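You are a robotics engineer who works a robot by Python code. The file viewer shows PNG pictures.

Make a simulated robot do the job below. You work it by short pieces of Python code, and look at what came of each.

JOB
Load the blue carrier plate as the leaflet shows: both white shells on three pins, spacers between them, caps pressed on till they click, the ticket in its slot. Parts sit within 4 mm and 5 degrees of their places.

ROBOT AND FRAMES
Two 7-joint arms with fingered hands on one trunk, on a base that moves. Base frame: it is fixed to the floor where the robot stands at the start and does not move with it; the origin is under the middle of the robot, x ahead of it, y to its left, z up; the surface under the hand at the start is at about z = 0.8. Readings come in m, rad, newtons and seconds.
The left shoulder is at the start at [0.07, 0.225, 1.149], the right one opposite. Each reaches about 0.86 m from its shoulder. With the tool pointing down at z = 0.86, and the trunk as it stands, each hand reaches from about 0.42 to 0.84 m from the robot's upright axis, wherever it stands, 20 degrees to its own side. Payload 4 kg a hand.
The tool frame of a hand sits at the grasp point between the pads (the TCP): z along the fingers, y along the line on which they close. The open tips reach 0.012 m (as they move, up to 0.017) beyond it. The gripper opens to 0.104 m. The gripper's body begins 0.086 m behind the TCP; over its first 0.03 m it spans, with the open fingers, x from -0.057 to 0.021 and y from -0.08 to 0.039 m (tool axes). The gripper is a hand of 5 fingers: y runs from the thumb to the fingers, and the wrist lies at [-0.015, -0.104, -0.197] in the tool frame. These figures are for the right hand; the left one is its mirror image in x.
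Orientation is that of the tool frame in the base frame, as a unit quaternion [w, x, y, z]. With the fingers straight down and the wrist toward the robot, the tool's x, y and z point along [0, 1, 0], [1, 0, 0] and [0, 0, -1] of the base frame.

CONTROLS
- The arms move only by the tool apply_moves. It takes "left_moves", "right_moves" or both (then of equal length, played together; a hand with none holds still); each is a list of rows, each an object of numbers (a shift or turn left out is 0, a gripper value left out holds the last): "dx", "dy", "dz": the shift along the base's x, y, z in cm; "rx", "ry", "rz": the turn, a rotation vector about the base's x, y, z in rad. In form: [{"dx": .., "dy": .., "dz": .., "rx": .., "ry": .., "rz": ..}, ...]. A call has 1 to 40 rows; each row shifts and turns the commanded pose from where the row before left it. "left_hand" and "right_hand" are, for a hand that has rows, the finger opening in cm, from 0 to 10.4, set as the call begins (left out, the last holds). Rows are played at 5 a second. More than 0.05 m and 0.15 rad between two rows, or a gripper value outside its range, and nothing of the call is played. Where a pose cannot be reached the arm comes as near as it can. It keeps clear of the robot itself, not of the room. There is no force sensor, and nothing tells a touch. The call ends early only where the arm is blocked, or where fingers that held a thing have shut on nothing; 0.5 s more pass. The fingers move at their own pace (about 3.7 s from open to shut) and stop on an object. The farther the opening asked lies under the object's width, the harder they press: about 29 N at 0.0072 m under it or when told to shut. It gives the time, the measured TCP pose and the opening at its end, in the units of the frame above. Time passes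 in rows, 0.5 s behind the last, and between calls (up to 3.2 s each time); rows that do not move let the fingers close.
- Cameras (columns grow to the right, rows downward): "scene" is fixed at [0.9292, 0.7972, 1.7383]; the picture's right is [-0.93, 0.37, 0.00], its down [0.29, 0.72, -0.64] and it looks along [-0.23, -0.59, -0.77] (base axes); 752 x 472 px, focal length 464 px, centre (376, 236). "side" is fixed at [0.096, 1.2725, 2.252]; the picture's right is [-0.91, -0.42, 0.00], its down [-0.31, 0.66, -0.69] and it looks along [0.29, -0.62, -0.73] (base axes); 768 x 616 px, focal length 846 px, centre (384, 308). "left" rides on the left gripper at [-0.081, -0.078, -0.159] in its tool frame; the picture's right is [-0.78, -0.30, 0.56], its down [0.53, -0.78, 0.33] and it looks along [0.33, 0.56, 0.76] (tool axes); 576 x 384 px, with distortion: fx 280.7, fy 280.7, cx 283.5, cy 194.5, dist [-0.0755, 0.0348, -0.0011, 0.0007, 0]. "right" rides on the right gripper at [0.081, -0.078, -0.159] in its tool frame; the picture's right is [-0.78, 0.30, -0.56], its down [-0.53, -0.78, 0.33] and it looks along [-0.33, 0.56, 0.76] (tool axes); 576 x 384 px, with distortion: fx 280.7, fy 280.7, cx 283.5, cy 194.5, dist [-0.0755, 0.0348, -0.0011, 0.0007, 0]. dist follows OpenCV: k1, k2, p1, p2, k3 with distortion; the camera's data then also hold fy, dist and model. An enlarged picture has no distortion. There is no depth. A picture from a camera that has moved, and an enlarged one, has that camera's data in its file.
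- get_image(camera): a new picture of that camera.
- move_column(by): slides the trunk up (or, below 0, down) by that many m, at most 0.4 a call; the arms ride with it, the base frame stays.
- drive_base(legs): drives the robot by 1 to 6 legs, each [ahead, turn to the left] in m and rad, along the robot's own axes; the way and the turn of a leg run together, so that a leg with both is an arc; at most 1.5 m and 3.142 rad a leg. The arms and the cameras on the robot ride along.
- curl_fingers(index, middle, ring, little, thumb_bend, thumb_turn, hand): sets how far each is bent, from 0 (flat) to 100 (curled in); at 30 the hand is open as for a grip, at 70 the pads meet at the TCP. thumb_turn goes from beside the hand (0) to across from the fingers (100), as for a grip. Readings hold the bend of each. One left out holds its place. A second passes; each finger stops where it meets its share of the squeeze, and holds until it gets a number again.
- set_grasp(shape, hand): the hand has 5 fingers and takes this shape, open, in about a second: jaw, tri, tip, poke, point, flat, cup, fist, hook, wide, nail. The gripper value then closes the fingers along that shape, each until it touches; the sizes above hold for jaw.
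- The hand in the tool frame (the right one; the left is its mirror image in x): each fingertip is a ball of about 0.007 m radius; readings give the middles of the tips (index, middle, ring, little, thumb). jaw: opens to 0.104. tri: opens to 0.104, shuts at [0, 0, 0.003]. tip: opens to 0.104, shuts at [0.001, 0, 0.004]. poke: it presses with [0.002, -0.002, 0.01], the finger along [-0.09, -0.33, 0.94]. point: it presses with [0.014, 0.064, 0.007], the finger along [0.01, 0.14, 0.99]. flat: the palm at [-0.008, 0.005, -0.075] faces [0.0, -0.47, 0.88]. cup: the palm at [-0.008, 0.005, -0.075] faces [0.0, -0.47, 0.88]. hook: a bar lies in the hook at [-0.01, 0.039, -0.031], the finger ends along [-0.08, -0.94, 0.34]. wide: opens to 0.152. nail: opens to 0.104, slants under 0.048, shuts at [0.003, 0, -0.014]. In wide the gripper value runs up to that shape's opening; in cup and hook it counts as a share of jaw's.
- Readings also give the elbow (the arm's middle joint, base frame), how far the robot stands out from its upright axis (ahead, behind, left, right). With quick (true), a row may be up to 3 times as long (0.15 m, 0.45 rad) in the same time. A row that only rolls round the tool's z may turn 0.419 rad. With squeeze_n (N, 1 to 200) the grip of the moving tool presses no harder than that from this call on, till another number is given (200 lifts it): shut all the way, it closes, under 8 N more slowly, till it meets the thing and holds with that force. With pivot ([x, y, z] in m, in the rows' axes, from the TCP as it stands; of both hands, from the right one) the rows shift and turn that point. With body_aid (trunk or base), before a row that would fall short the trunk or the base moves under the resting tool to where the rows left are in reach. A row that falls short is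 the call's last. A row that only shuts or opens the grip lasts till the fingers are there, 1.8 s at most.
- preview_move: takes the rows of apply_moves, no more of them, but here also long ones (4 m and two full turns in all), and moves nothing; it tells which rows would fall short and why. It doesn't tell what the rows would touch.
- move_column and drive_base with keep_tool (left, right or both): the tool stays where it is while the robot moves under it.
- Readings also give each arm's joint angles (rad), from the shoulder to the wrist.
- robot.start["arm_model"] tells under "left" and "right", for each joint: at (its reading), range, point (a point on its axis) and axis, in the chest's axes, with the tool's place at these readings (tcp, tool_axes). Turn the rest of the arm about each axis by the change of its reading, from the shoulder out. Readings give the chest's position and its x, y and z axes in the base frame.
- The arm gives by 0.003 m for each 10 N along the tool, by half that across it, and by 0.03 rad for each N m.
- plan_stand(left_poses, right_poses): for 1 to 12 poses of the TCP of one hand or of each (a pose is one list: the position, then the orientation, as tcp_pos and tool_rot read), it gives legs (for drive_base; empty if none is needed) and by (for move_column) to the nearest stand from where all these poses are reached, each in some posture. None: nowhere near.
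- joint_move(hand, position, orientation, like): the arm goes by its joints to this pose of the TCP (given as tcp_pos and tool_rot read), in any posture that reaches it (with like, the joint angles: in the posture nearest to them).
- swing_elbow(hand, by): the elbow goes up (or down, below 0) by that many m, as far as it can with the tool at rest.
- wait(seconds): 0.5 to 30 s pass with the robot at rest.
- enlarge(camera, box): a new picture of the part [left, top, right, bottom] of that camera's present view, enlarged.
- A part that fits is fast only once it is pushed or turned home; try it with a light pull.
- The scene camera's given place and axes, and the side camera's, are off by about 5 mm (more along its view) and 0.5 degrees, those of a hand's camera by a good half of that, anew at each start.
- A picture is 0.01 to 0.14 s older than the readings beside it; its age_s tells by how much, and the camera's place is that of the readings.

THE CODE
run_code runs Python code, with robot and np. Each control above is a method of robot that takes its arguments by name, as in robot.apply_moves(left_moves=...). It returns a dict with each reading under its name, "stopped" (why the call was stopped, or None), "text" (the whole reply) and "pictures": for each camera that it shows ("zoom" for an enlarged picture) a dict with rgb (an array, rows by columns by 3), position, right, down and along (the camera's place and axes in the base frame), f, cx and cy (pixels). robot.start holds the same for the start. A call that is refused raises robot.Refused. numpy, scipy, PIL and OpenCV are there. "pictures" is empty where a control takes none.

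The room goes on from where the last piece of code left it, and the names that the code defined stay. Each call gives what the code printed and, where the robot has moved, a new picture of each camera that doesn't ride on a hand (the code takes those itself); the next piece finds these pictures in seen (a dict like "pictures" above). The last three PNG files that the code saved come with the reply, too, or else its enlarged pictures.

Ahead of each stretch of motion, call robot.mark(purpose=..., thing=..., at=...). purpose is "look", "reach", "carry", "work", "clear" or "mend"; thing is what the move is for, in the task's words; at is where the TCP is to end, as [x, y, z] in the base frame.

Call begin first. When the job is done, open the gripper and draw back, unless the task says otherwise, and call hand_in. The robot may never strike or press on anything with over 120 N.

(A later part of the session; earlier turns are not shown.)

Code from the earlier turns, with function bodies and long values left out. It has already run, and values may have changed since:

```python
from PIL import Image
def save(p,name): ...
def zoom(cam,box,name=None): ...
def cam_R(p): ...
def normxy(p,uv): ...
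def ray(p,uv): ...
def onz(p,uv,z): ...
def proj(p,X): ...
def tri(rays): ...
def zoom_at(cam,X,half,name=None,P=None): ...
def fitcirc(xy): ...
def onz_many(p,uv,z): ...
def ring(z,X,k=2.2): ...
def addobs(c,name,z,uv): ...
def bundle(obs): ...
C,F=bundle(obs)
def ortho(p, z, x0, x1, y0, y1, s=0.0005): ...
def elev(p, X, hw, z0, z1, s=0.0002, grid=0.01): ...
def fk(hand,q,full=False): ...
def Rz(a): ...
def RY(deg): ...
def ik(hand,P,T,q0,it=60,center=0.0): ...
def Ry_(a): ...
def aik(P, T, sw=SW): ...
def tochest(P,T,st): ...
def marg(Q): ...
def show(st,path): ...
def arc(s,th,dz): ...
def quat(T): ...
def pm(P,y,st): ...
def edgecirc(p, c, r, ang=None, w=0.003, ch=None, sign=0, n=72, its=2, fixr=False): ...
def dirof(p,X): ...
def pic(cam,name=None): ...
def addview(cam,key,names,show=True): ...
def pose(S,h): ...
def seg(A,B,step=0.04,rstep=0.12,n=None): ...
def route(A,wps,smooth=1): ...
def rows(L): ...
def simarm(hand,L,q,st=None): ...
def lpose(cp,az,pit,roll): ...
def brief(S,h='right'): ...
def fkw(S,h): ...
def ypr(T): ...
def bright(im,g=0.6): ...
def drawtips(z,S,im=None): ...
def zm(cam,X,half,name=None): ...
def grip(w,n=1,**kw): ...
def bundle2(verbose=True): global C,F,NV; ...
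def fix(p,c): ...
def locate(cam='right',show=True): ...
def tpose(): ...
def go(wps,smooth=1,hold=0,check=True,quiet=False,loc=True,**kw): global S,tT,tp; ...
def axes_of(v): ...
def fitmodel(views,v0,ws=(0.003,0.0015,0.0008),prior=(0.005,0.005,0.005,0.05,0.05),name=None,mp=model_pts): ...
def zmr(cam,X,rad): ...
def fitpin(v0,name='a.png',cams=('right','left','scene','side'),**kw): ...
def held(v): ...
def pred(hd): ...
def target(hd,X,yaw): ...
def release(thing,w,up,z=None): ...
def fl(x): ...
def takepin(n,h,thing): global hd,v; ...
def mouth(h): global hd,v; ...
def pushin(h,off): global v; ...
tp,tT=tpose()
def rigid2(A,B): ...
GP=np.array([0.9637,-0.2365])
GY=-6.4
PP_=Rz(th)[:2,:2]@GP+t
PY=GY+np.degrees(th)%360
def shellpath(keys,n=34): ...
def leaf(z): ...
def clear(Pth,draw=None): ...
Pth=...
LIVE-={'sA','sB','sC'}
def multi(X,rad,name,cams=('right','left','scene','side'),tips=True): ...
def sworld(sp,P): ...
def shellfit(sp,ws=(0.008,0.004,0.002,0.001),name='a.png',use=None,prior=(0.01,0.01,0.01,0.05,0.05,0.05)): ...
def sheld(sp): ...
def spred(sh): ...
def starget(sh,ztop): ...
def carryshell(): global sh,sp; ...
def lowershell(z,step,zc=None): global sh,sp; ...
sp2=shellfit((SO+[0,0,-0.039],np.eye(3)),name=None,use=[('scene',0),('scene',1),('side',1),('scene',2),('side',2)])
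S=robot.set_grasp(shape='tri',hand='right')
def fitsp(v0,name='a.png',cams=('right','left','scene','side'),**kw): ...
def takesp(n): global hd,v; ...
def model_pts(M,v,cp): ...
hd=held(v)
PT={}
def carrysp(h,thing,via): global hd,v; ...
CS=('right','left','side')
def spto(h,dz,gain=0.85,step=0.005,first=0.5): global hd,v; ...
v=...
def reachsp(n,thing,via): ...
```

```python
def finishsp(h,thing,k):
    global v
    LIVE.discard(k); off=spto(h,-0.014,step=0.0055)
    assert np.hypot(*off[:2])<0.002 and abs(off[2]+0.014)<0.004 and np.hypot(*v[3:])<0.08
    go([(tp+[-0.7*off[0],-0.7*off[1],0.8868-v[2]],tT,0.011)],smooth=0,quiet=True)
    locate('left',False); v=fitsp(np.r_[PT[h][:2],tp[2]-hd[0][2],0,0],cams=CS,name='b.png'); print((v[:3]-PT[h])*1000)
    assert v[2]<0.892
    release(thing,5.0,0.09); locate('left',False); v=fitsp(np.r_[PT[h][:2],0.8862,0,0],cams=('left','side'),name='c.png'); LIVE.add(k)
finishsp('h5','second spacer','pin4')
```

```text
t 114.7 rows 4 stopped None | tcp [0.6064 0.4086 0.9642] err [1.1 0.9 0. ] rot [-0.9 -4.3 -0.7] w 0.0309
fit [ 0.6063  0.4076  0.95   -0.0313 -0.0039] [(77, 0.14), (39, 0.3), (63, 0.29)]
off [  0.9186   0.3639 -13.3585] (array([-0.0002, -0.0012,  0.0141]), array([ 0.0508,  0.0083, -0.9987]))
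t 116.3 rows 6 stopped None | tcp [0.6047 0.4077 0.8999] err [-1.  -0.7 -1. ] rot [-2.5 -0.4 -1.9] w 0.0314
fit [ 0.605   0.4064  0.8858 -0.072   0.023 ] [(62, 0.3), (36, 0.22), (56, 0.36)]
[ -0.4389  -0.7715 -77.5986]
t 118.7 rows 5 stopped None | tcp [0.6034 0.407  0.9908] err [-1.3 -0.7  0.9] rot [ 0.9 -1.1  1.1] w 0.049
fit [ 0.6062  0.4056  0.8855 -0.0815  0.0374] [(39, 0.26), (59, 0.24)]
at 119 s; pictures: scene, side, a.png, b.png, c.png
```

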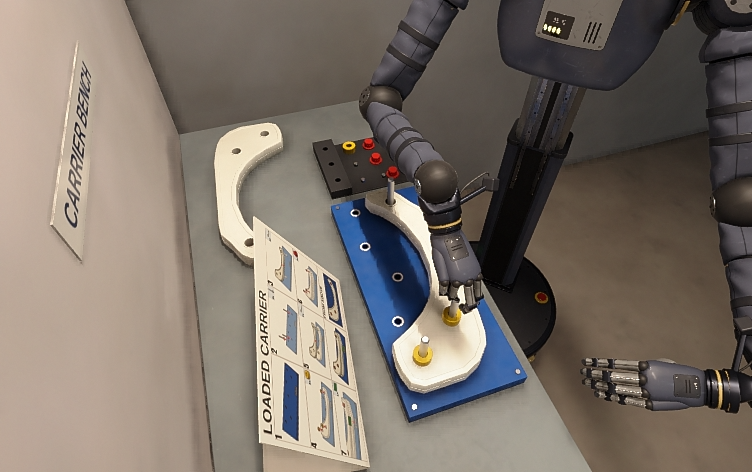

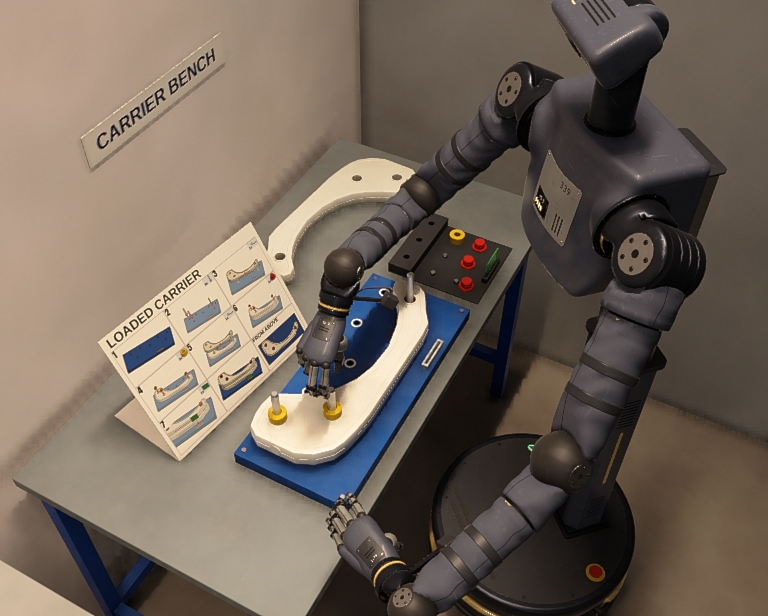

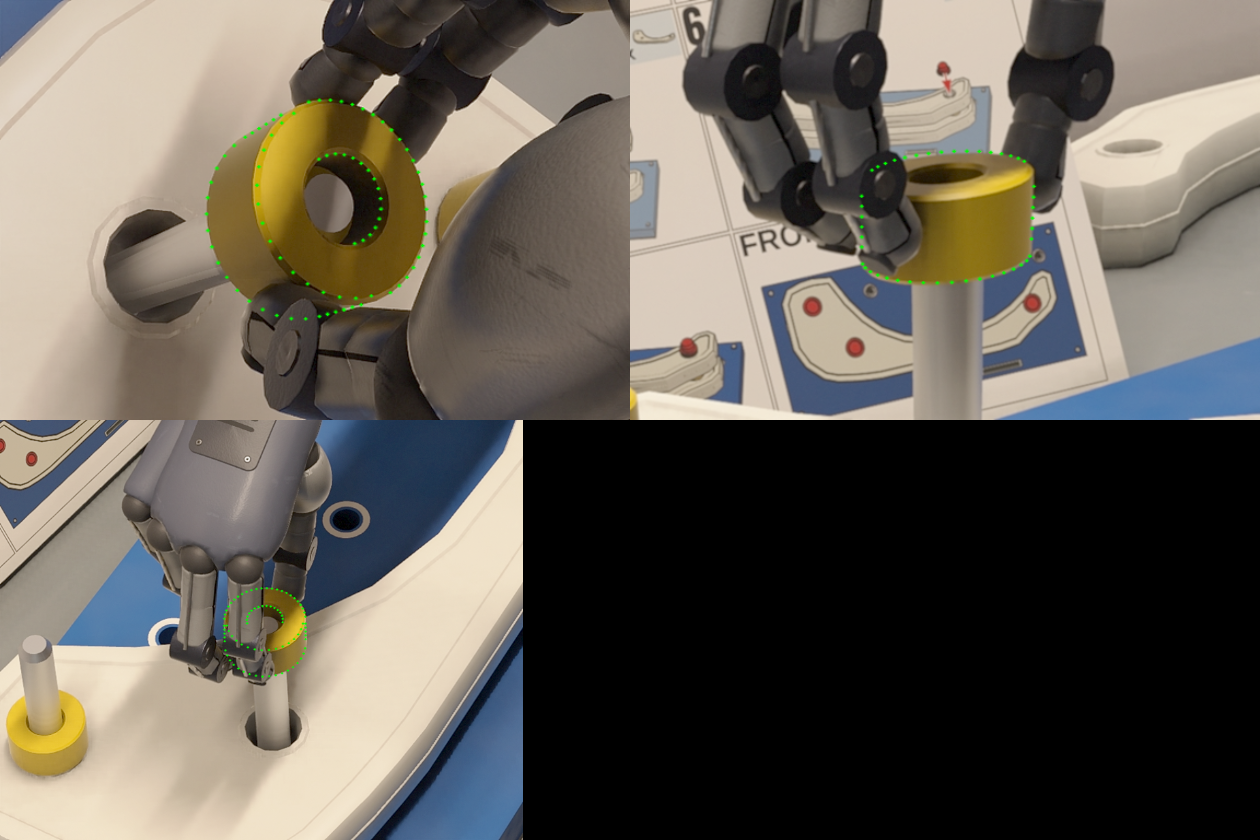

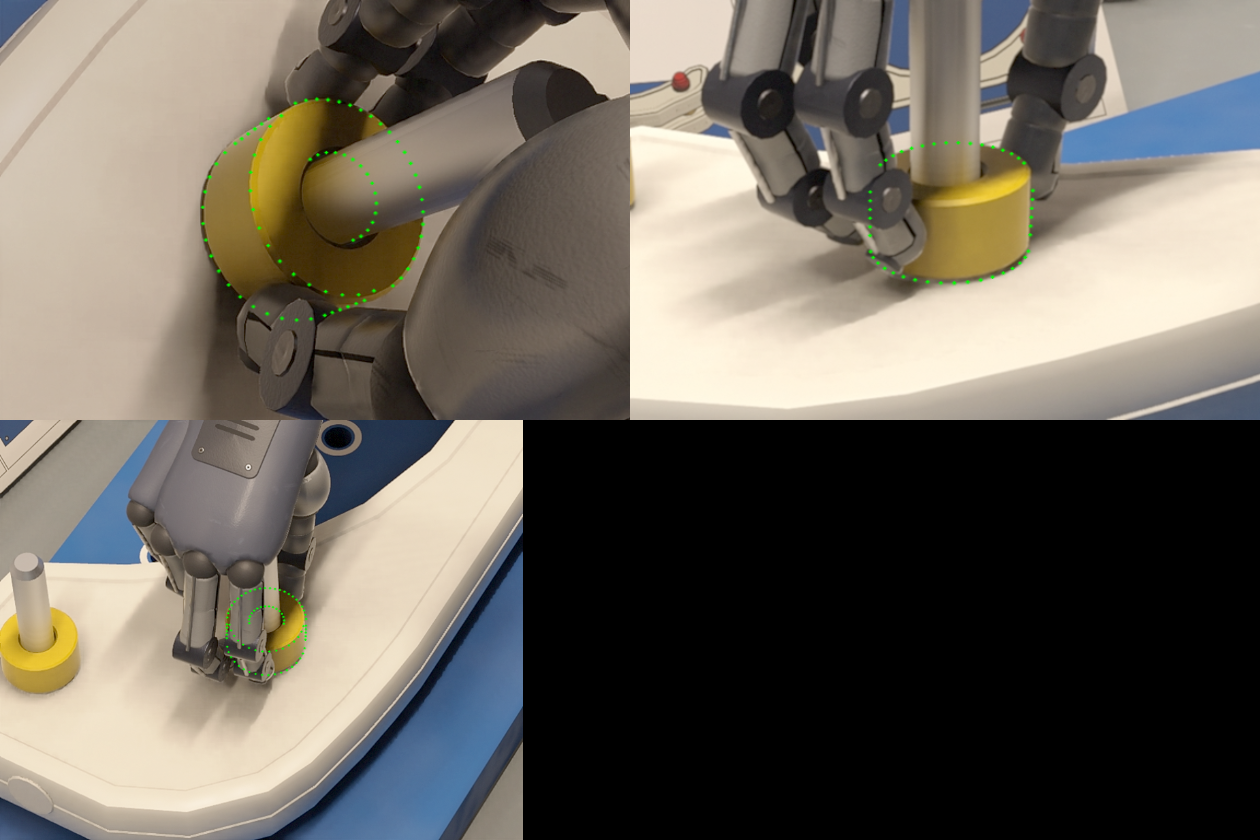

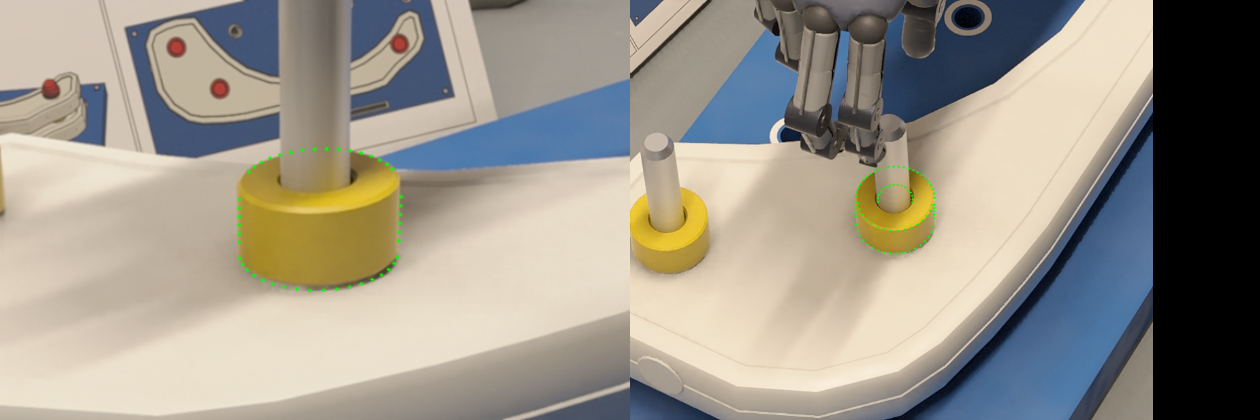

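```python
reachsp('sp2','third spacer',[(0.65,0.05,1.0),(0.63,-0.15,0.96)])
takesp('sp2'); assert 0.027<S['right_gripper_width']<0.036
carrysp('h1','third spacer',[(0.615,-0.17,0.93),(0.615,-0.05,0.995)])
```

```text
locate right ['cap0', 'cap1', 'cap2', 'h0', 'sp2'] shift [-1.8  0.1 -1.1] [ 1.  -0.5  0.1] max res 0.7
t 122.8 rows 18 stopped None | tcp [ 0.6    -0.2568  0.8412] err [ 2.1  1.4 -3.8] rot [-0.6  1.9 -0.3] w 0.0491
  tips [[0.0088, 0.0318, 0.0048], [-0.0093, 0.0318, 0.0037], [-0.0004, -0.0332, 0.0034]] q [-0.14  1.44 -1.61  1.34  0.82  0.84 -0.09] el [0.6224, -0.2849, 1.3412] trunk 0.042
t 123.8 rows 3 stopped None | tcp [ 0.5991 -0.2608  0.8226] err [ 1.3 -1.1  2.1] rot [-1.3  1.6  0.1] w 0.0491
spacer top in tool [ 0.0013  0.0011 -0.0024]
locate right ['cap0', 'cap1', 'cap2', 'h0'] shift [-0.4  0.1  1. ] [-0.2  0.5  0.6] max res 0.2
t 125.5 rows 1 stopped None | tcp [ 0.599  -0.2604  0.8228] err [-0.2  0.4  0.2] rot [-0.4  0.  -0.1] w 0.0295
  tips [[0.009, 0.0209, 0.0034], [-0.0086, 0.0197, 0.0042], [0.0001, -0.0251, 0.0032]] q [-0.14  1.38 -1.61  1.26  0.81  0.85 -0.07] el [0.6165, -0.2838, 1.3191] trunk 0.042
fit [ 0.5986 -0.261   0.8068 -0.0768 -0.0527] [(77, 0.17), (15, 0.18)]
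(array([ 0.0003, -0.0005,  0.016 ]), array([ 0.0781, -0.0541, -0.9955]))
locate right ['h4'] shift [-0.4 -0.3 -0.5] [-0.1 -0.3 -0. ] max res 0.1
t 128.9 rows 14 stopped None | tcp [0.5956 0.0542 0.9891] err [0.3 1.  1.6] rot [ 7.9  0.6 -0.1] w 0.0295
  tips [[0.009, 0.0198, 0.0045], [-0.0086, 0.0197, 0.0042], [-0.0014, -0.025, 0.003]] q [ 0.57  1.58 -1.5   2.28  0.83 -0.31  0.17] el [0.639, -0.2796, 1.3901] trunk 0.042
fit [0.5936 0.052  0.9741 0.0725 0.0533] [(74, 0.08), (32, 0.31), (59, 0.38), (61, 0.16)]
off [-0.1557  0.1573 10.5983] (array([ 0.0008, -0.0016,  0.0151]), array([ 0.0064,  0.0069, -1.    ]))
at 129 s; pictures: scene, side, a.png
```

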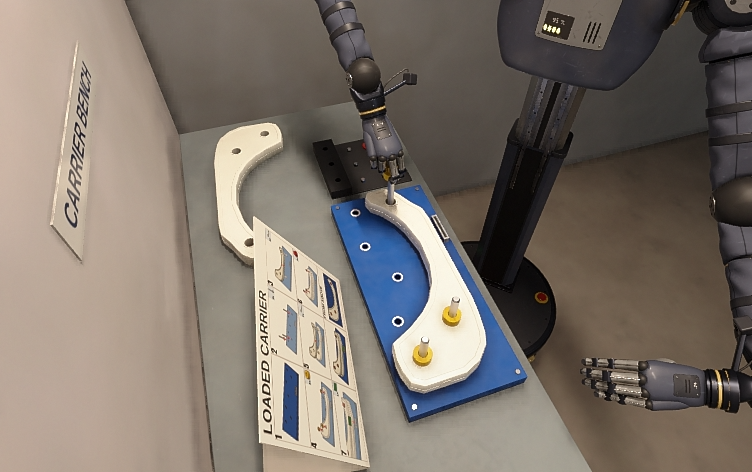

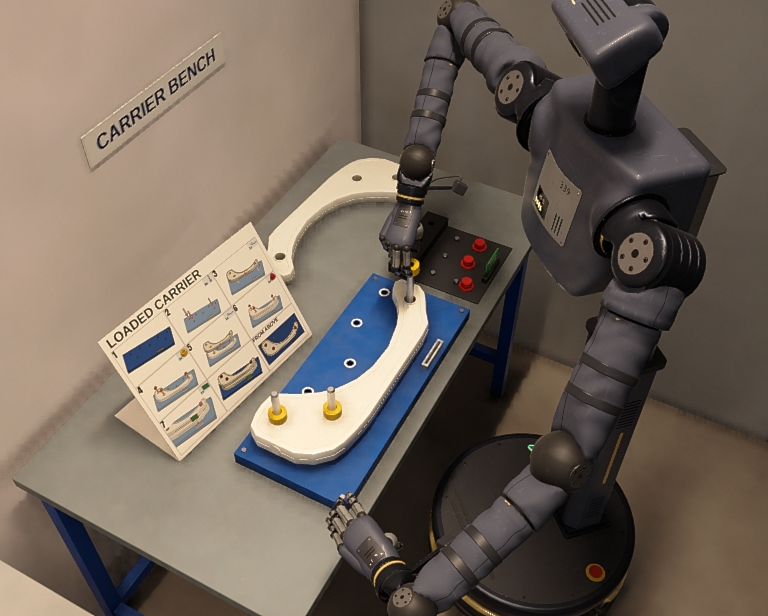

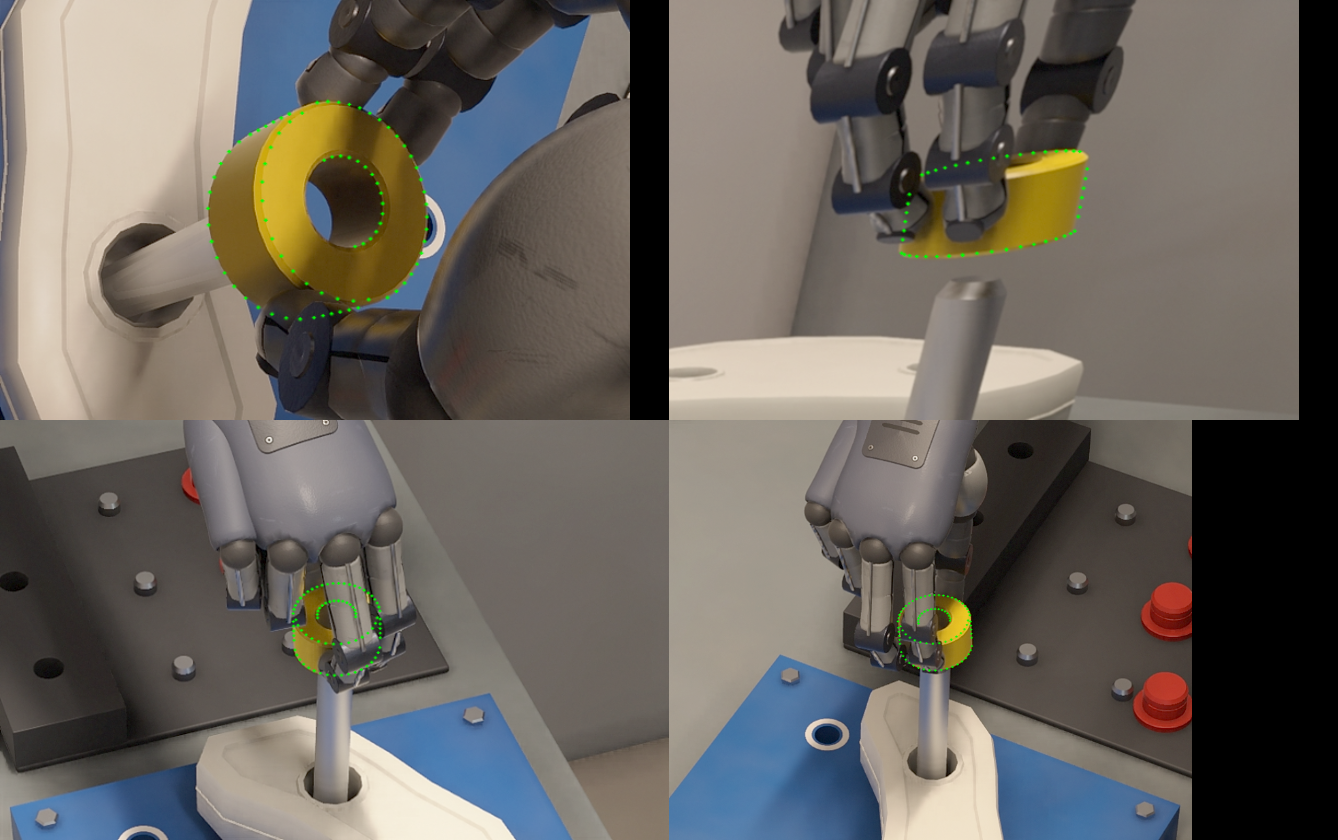

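```python
off=spto('h1',0.003,gain=1.0)
if np.hypot(*off[:2])<0.003 and np.hypot(*v[3:])<0.04: finishsp('h1','third spacer','pin5')
```

```text
t 129.8 rows 2 stopped None | tcp [0.5944 0.0529 0.9809] err [-0.3 -0.3 -0.7] rot [-9.2 -2.7 -1.6] w 0.0293
fit [ 0.5932  0.0511  0.9659 -0.0058  0.0099] [(66, 0.12), (30, 0.29), (58, 0.38)]
off [-0.5609 -0.7351  2.3185] (array([ 0.0012, -0.0018,  0.0151]), array([ 0.0095,  0.0076, -0.9999]))
t 131.1 rows 4 stopped None | tcp [0.594  0.0526 0.965 ] err [-1.  -0.9  0.4] rot [ 0.6 -1.2 -0.2] w 0.0281
fit [ 0.5926  0.0512  0.9495 -0.0237 -0.013 ] [(75, 0.1), (35, 0.63), (65, 0.2)]
off [ -1.1656  -0.5891 -14.033 ] (array([ 0.0012, -0.0015,  0.0155]), array([ 0.0321, -0.0048, -0.9995]))
t 132.7 rows 6 stopped None | tcp [0.5951 0.0528 0.9026] err [ 0.3 -0.2  0.3] rot [-0.2 -0.2  0.5] w 0.0278
fit [ 0.5941  0.0517  0.8857 -0.0564 -0.0292] [(59, 0.27), (29, 0.37), (66, 0.22)]
[  0.3049  -0.1151 -77.8854]
t 135.0 rows 5 stopped None | tcp [0.5951 0.0529 0.9942] err [-0.   0.1  1.6] rot [-0.1 -1.5 -0.3] w 0.0499
fit [ 0.5936  0.0507  0.8856 -0.0326  0.0739] [(39, 0.22), (66, 0.29)]
at 135 s; pictures: scene, side, a.png, b.png, c.png
```

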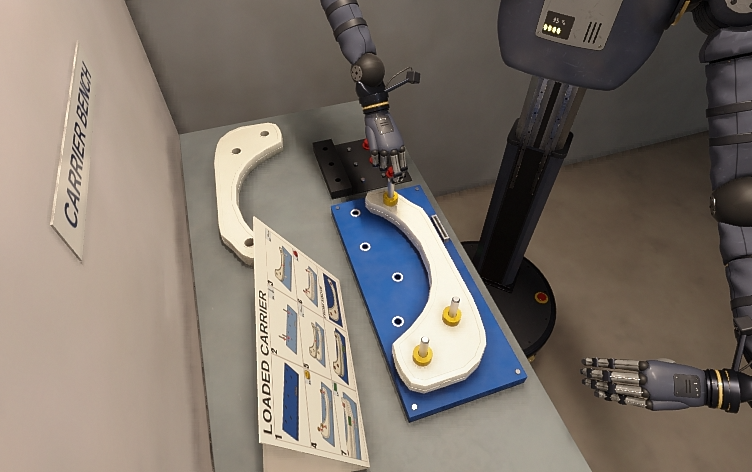

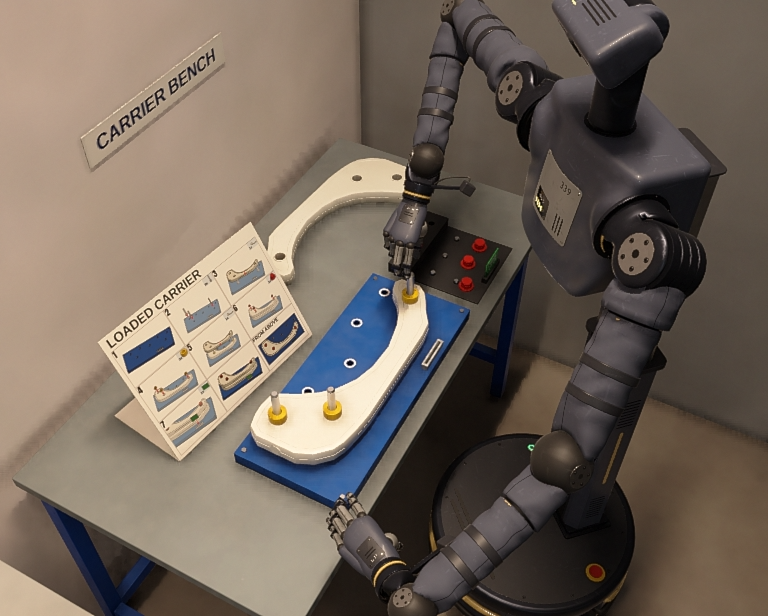

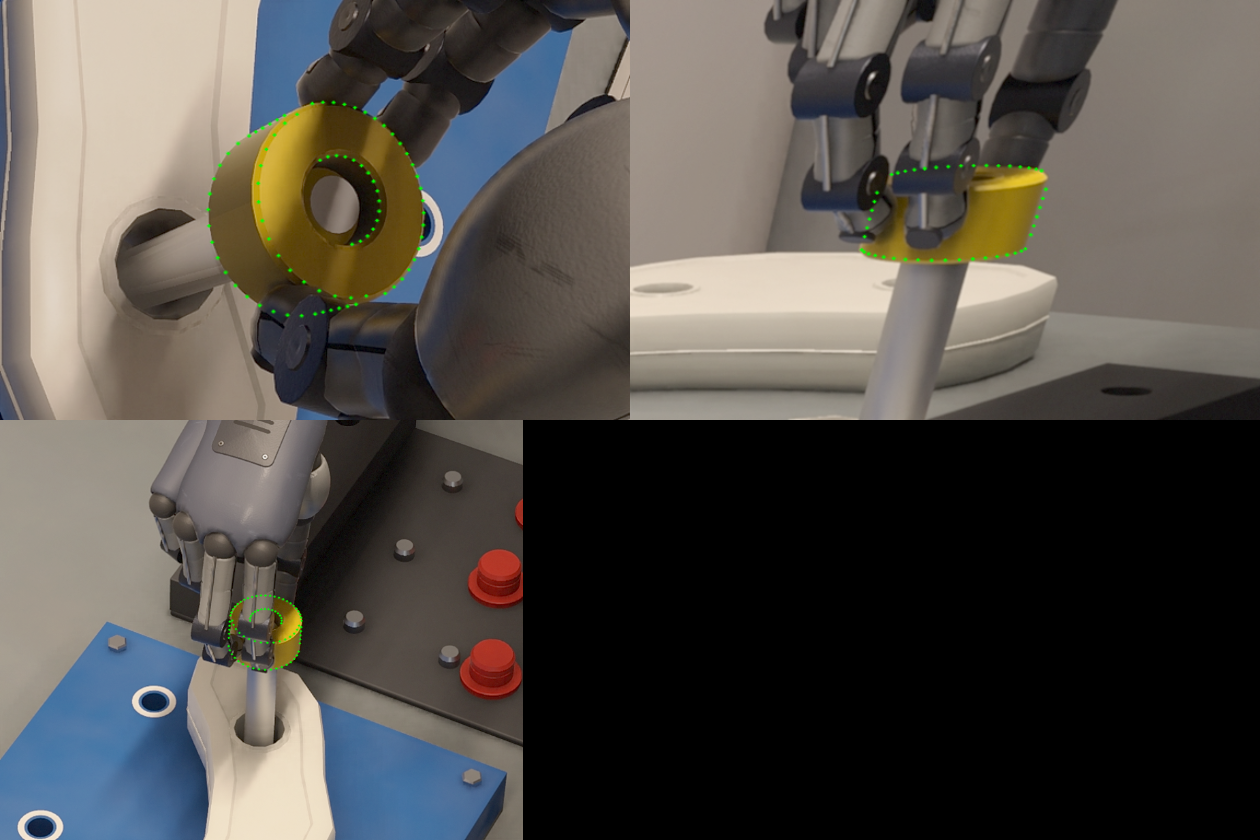

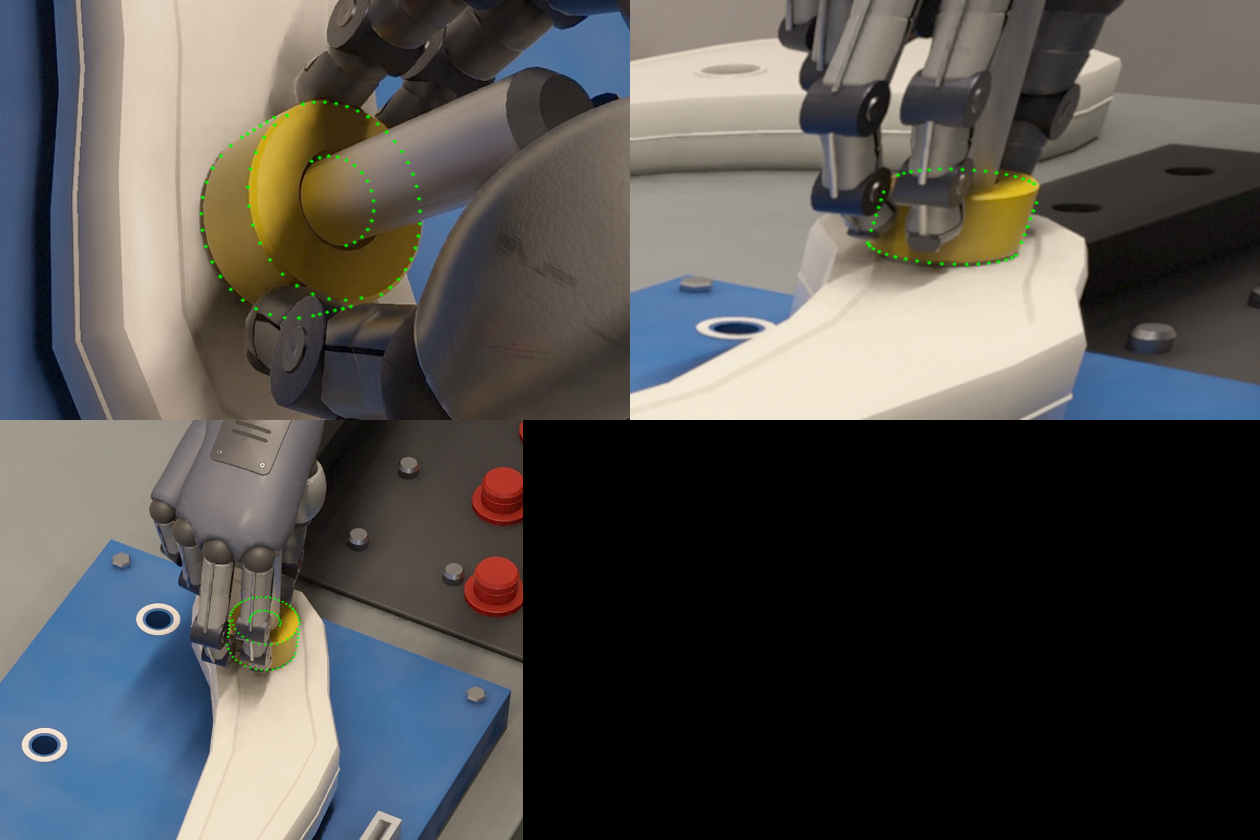

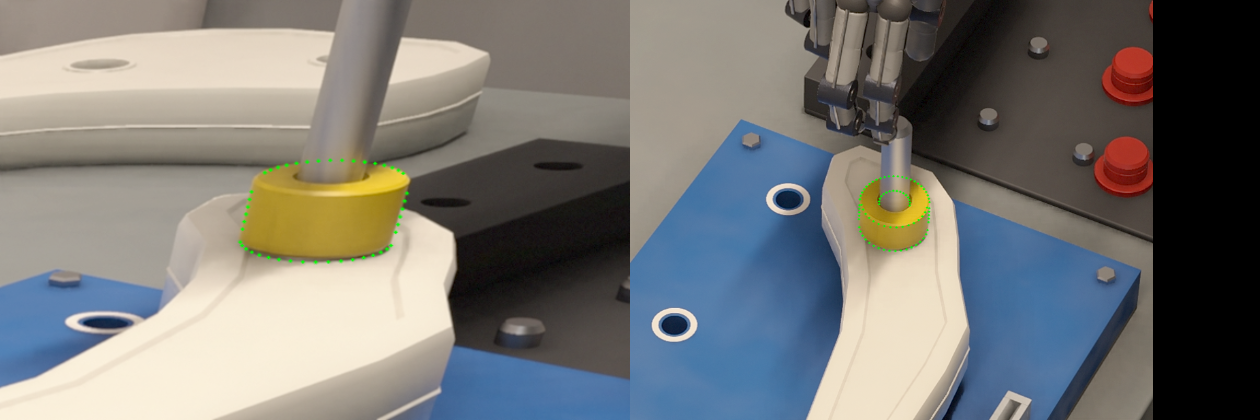

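```python
Image.fromarray(np.hstack([elev(zmr('left',np.r_[PT[h][:2],0.895],0.035),PT[h],0.025,0.87,0.92,0.000125,0.005) for h in('h6','h5','h1')])).save('b.png')
robot.mark(purpose='reach',thing='second white shell',at=fl([*GP,0.82]))
S=robot.set_grasp(shape='jaw',hand='right'); locate(show=False)
go([((0.76,-0.09,1.0),RY(52),0.045,0.14),(np.r_[GP-[0.005,0],0.895],RY(GY),0.045,0.14),(np.r_[GP-[0.001,0],0.86],RY(GY),0.018)],smooth=1,right_hand=8.6,squeeze_n=200,loc=False)
L=[tpose(),(np.r_[GP,0.82],RY(GY))]+[(p[:3],RY(p[3])) for p in Pth]+[(np.r_[PP_,0.915],RY(PY))]
print(robot.preview_move(right_moves=rows(L))['text'].split('\n')[0])
locate('left',False); multi(tp-[0,0,0.02],0.07,'a.png')
```

```text
t 142.6 rows 15 stopped None | tcp [ 0.9595 -0.2377  0.8568] err [-3.2 -1.2 -3.2] rot [-2.5  0.3  4.6] w 0.0855
  tips [[0.0061, 0.0495, 0.0041], [-0.0109, 0.0504, 0.0044], [-0.0273, 0.051, -0.0002], [-0.0428, 0.0488, -0.0146], [0.0003, -0.0518, 0.003]] q [ 0.71  1.24 -1.92  0.85 -0.33 -0.07  2.76] el [0.6699, -0.215, 1.3023] trunk 0.042
every row is in reach
at 143 s; pictures: scene, side, b.png, a.png
```

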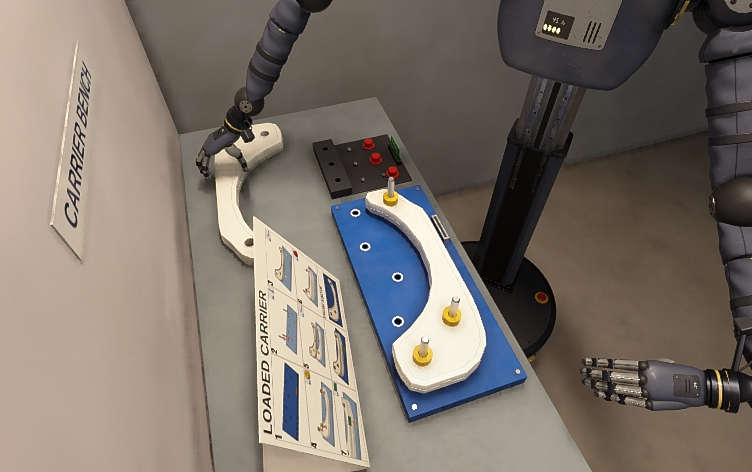

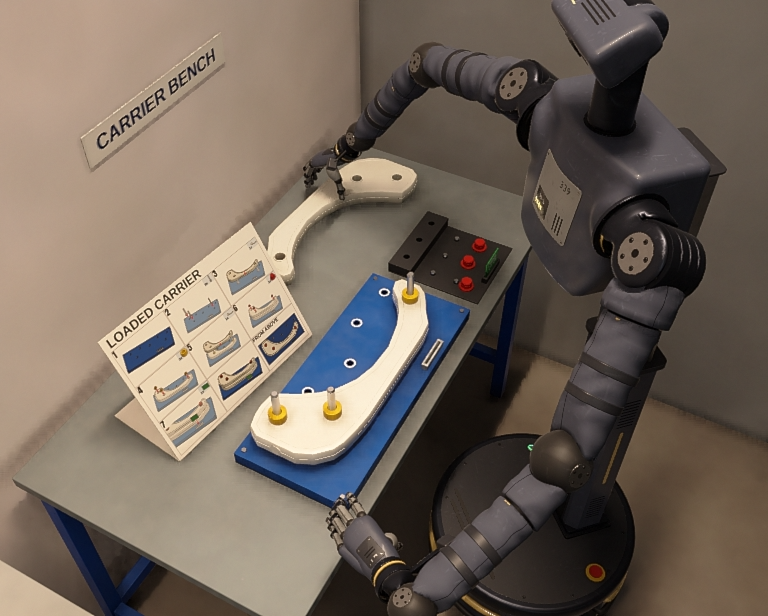

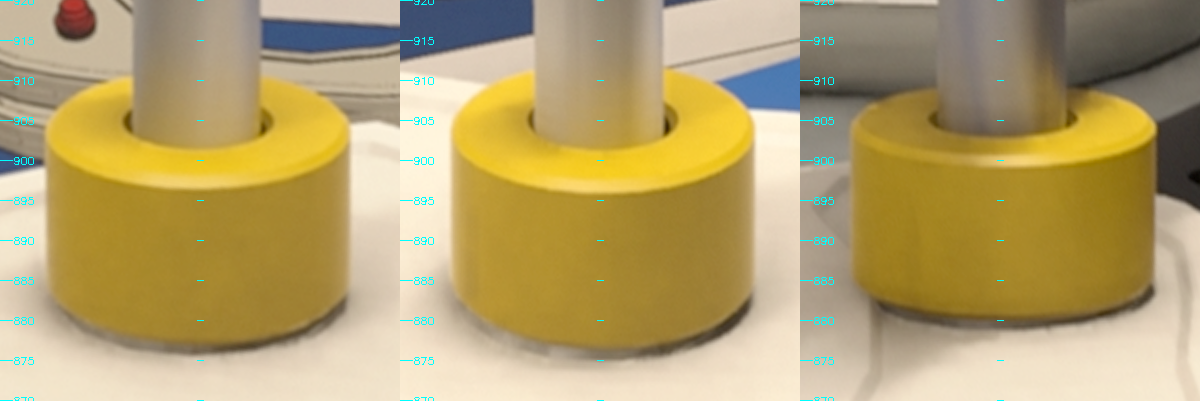

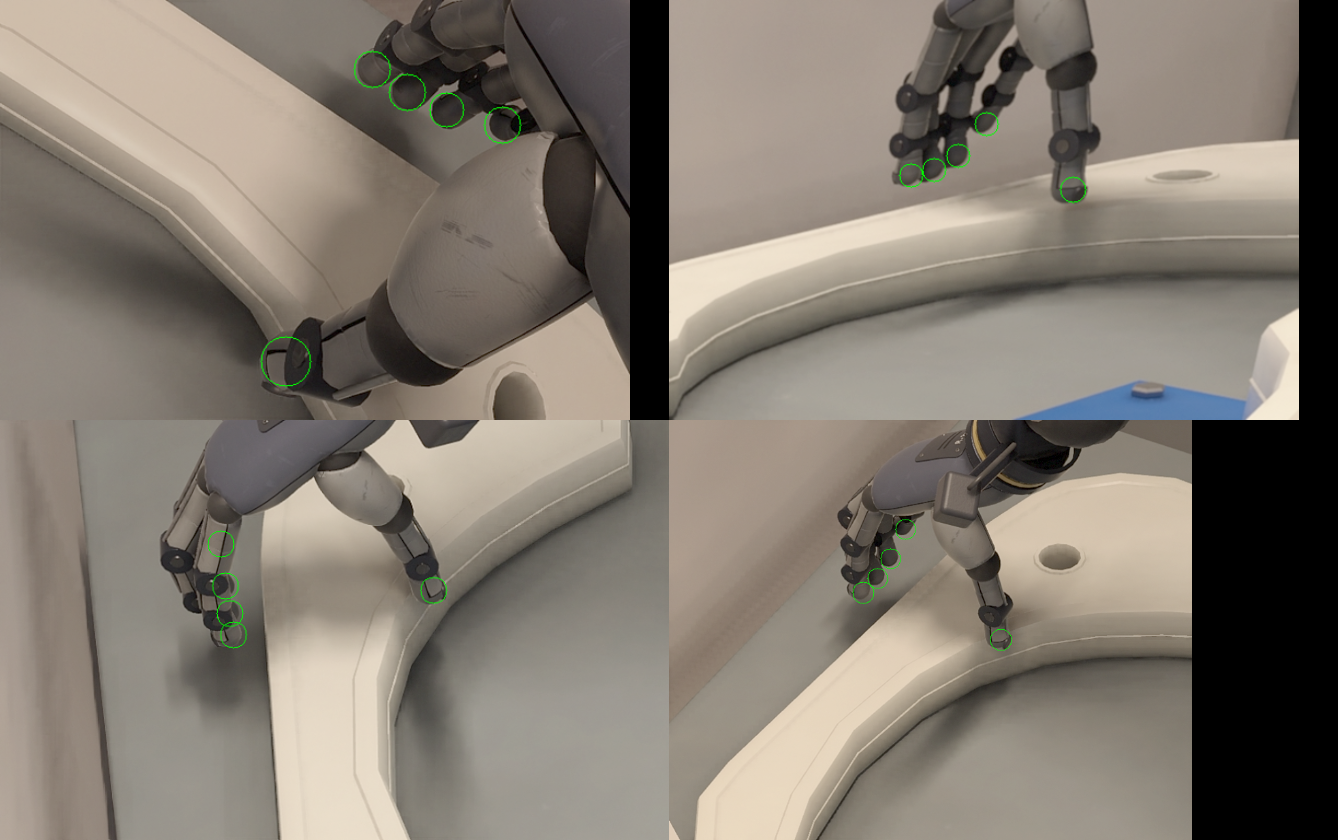

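```python
go([(np.r_[GP,0.845],RY(GY)),(np.r_[GP,0.8195],RY(GY),0.013)],smooth=0,loc=False)
assert abs(tp[2]-0.8195)<0.0035 and np.linalg.norm(tp[:2]-GP)<0.005
grip(0,loc=False); assert 0.052<S['right_gripper_width']<0.068
U0=[('scene',0),('side',0),('side',1),('scene',2),('side',2)]
sp=shellfit((sp2[0]+[-0.002,0,0],sp2[1]),name=None,use=U0); sh=sheld(sp)
robot.mark(purpose='carry',thing='second white shell',at=fl([*PP_,0.922]))
go([(tp+[0,0,0.006],tT),(tp+[0,0,0.045],tT,0.014)],smooth=0,loc=False)
sp=shellfit(spred(sh),name=None,use=U0); locate('left',False); multi(tp,0.2,'b.png',tips=False)
```

```text
t 143.7 rows 3 stopped None | tcp [ 0.9634 -0.2353  0.8229] err [-0.3  1.2  3.4] rot [-0.8  1.1 -3.1] w 0.0855
  tips [[0.0061, 0.0495, 0.0041], [-0.0109, 0.0504, 0.0044], [-0.0273, 0.051, -0.0002], [-0.0428, 0.0488, -0.0146], [0.0003, -0.0518, 0.003]] q [ 0.49  1.1  -1.61  0.61 -0.39  0.02  2.72] el [0.6595, -0.1966, 1.2539] trunk 0.042
t 145.6 rows 1 stopped None | tcp [ 0.9652 -0.2356  0.8217] err [ 1.7 -0.3 -1.2] rot [ 0.4 -0.6  2.7] w 0.0558
  tips [[0.0049, 0.0356, 0.0038], [-0.0119, 0.0349, 0.0041], [-0.0277, 0.0349, 0.0006], [-0.0422, 0.0345, -0.0115], [0.0004, -0.0402, 0.0035]] q [ 0.49  1.1  -1.6   0.6  -0.4   0.02  2.72] el [0.6595, -0.1966, 1.2539] trunk 0.042
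fit [ 0.9629 -0.237   0.8415 -0.0005 -0.0013 -0.0063] [(40, 0.1), (40, 0.05), (40, 0.08), (38, 0.13), (40, 0.1)]
holes [[0.8224, -0.3864, 0.8413], [0.918, -0.3372, 0.8414], [0.9539, 0.0167, 0.8413]] up [-1.5  0.5]
t 147.2 rows 4 stopped None | tcp [ 0.9666 -0.2355  0.8672] err [1.4 0.1 0.4] rot [ 3.8 -2.7 -4.7] w 0.0546
  tips [[0.0059, 0.0349, 0.0034], [-0.0105, 0.0351, 0.0042], [-0.0277, 0.0349, 0.0006], [-0.0431, 0.0341, -0.0119], [0.0004, -0.0402, 0.0035]] q [ 0.8   1.25 -2.02  0.87 -0.26 -0.06  2.73] el [0.6752, -0.2128, 1.3201] trunk 0.042
fit [ 0.9644 -0.2377  0.8857  0.0055 -0.0115 -0.0071] [(40, 0.06), (40, 0.13), (40, 0.09), (40, 0.19), (40, 0.15)]
holes [[0.8222, -0.3855, 0.8822], [0.9184, -0.3374, 0.8841], [0.9584, 0.016, 0.8878]] up [-15.8  -8.8]
at 147 s; pictures: scene, side, b.png
```

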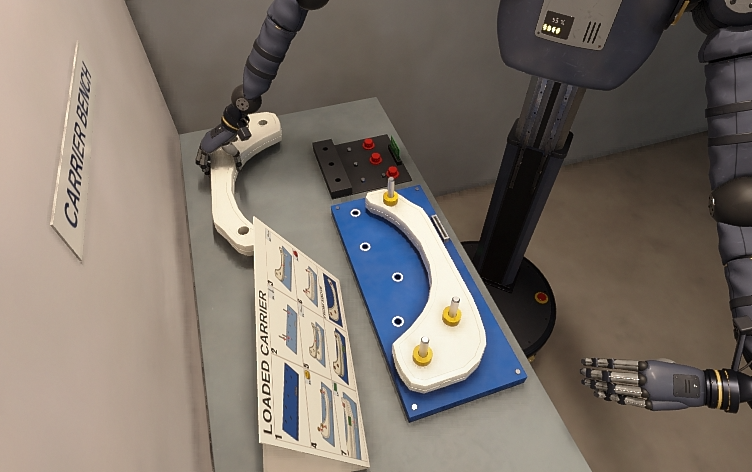

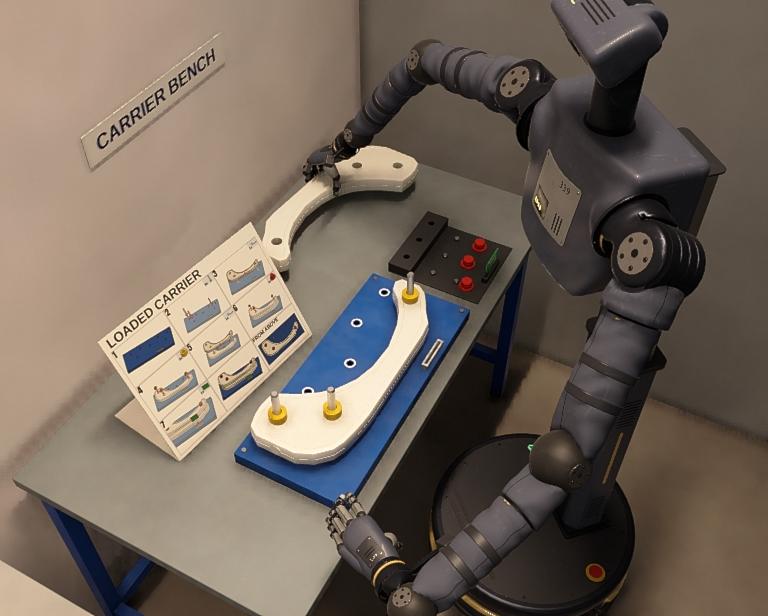

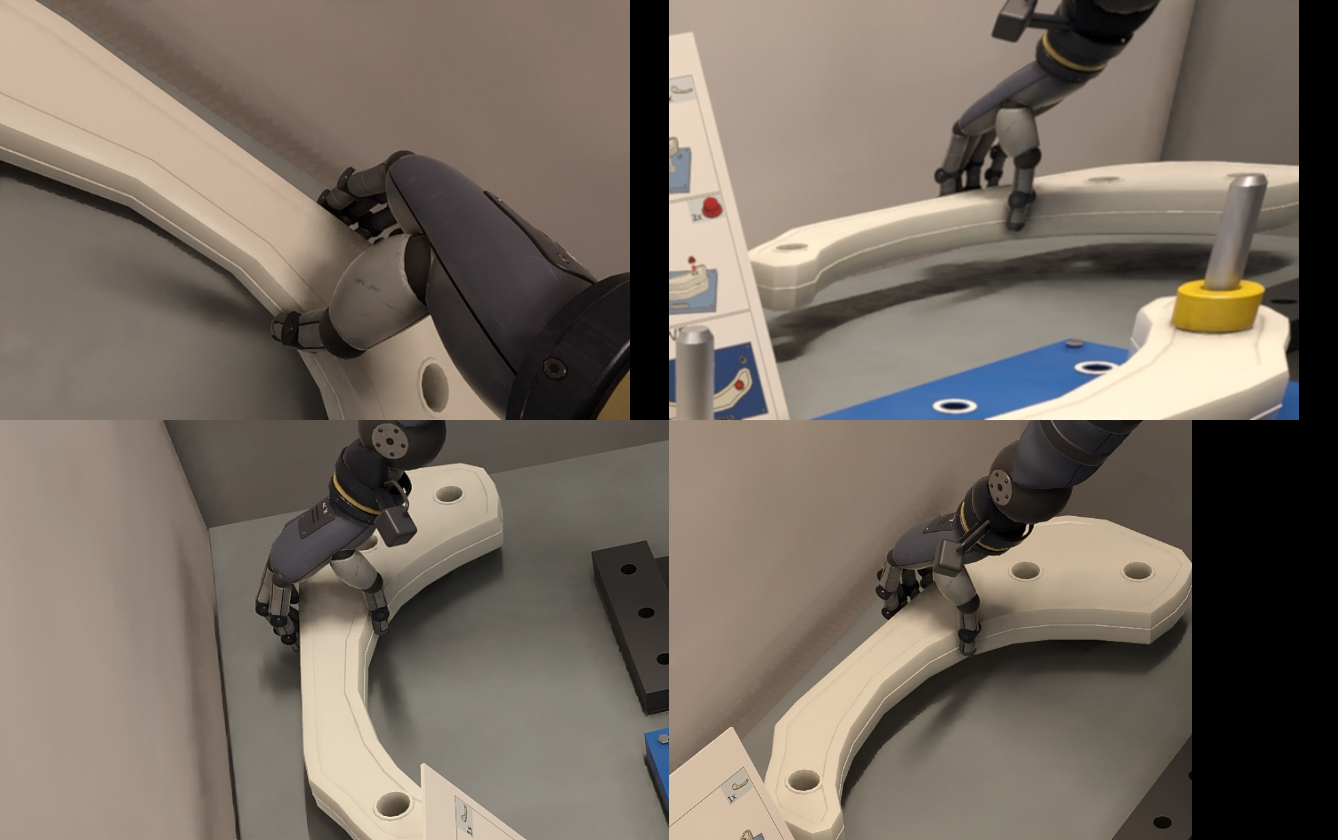

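```python
carryshell()
```

```text
[0.0536 0.0752 0.284  0.1611] [0.5658 0.3021 1.0054] 177.83
locate right ['h3'] shift [-1.   0.2 -0. ] [0.2 0.2 0.1] max res 0.1
t 155.6 rows 38 stopped None | tcp [0.5641 0.3028 1.0043] err [-1.7  0.7 -1.1] rot [2.6 0.7 0.4] w 0.0542
  tips [[0.0064, 0.0335, 0.0038], [-0.0102, 0.0346, 0.0036], [-0.0271, 0.036, 0.0012], [-0.0431, 0.0357, -0.0115], [0.0, -0.0397, 0.0032]] q [ 1.4   0.53 -1.96  1.58  2.12 -1.   -1.62] el [0.7248, 0.0415, 1.3447] trunk 0.042
fit [ 0.5667  0.3052  1.0246 -0.0251 -0.0011  0.0257] [(40, 0.12), (40, 0.08), (40, 0.1), (40, 0.13), (5, 0.32), (40, 0.08)]
holes [[0.6926, 0.4671, 1.021], [0.602, 0.4092, 1.0223], [0.5993, 0.0535, 1.0303]] up [-0.6 22.5]
hole off [[-5.1, 4.1], [-3.5, 1.8], [5.7, 1.8]]
at 156 s; pictures: scene, side, a.png, b.png
```

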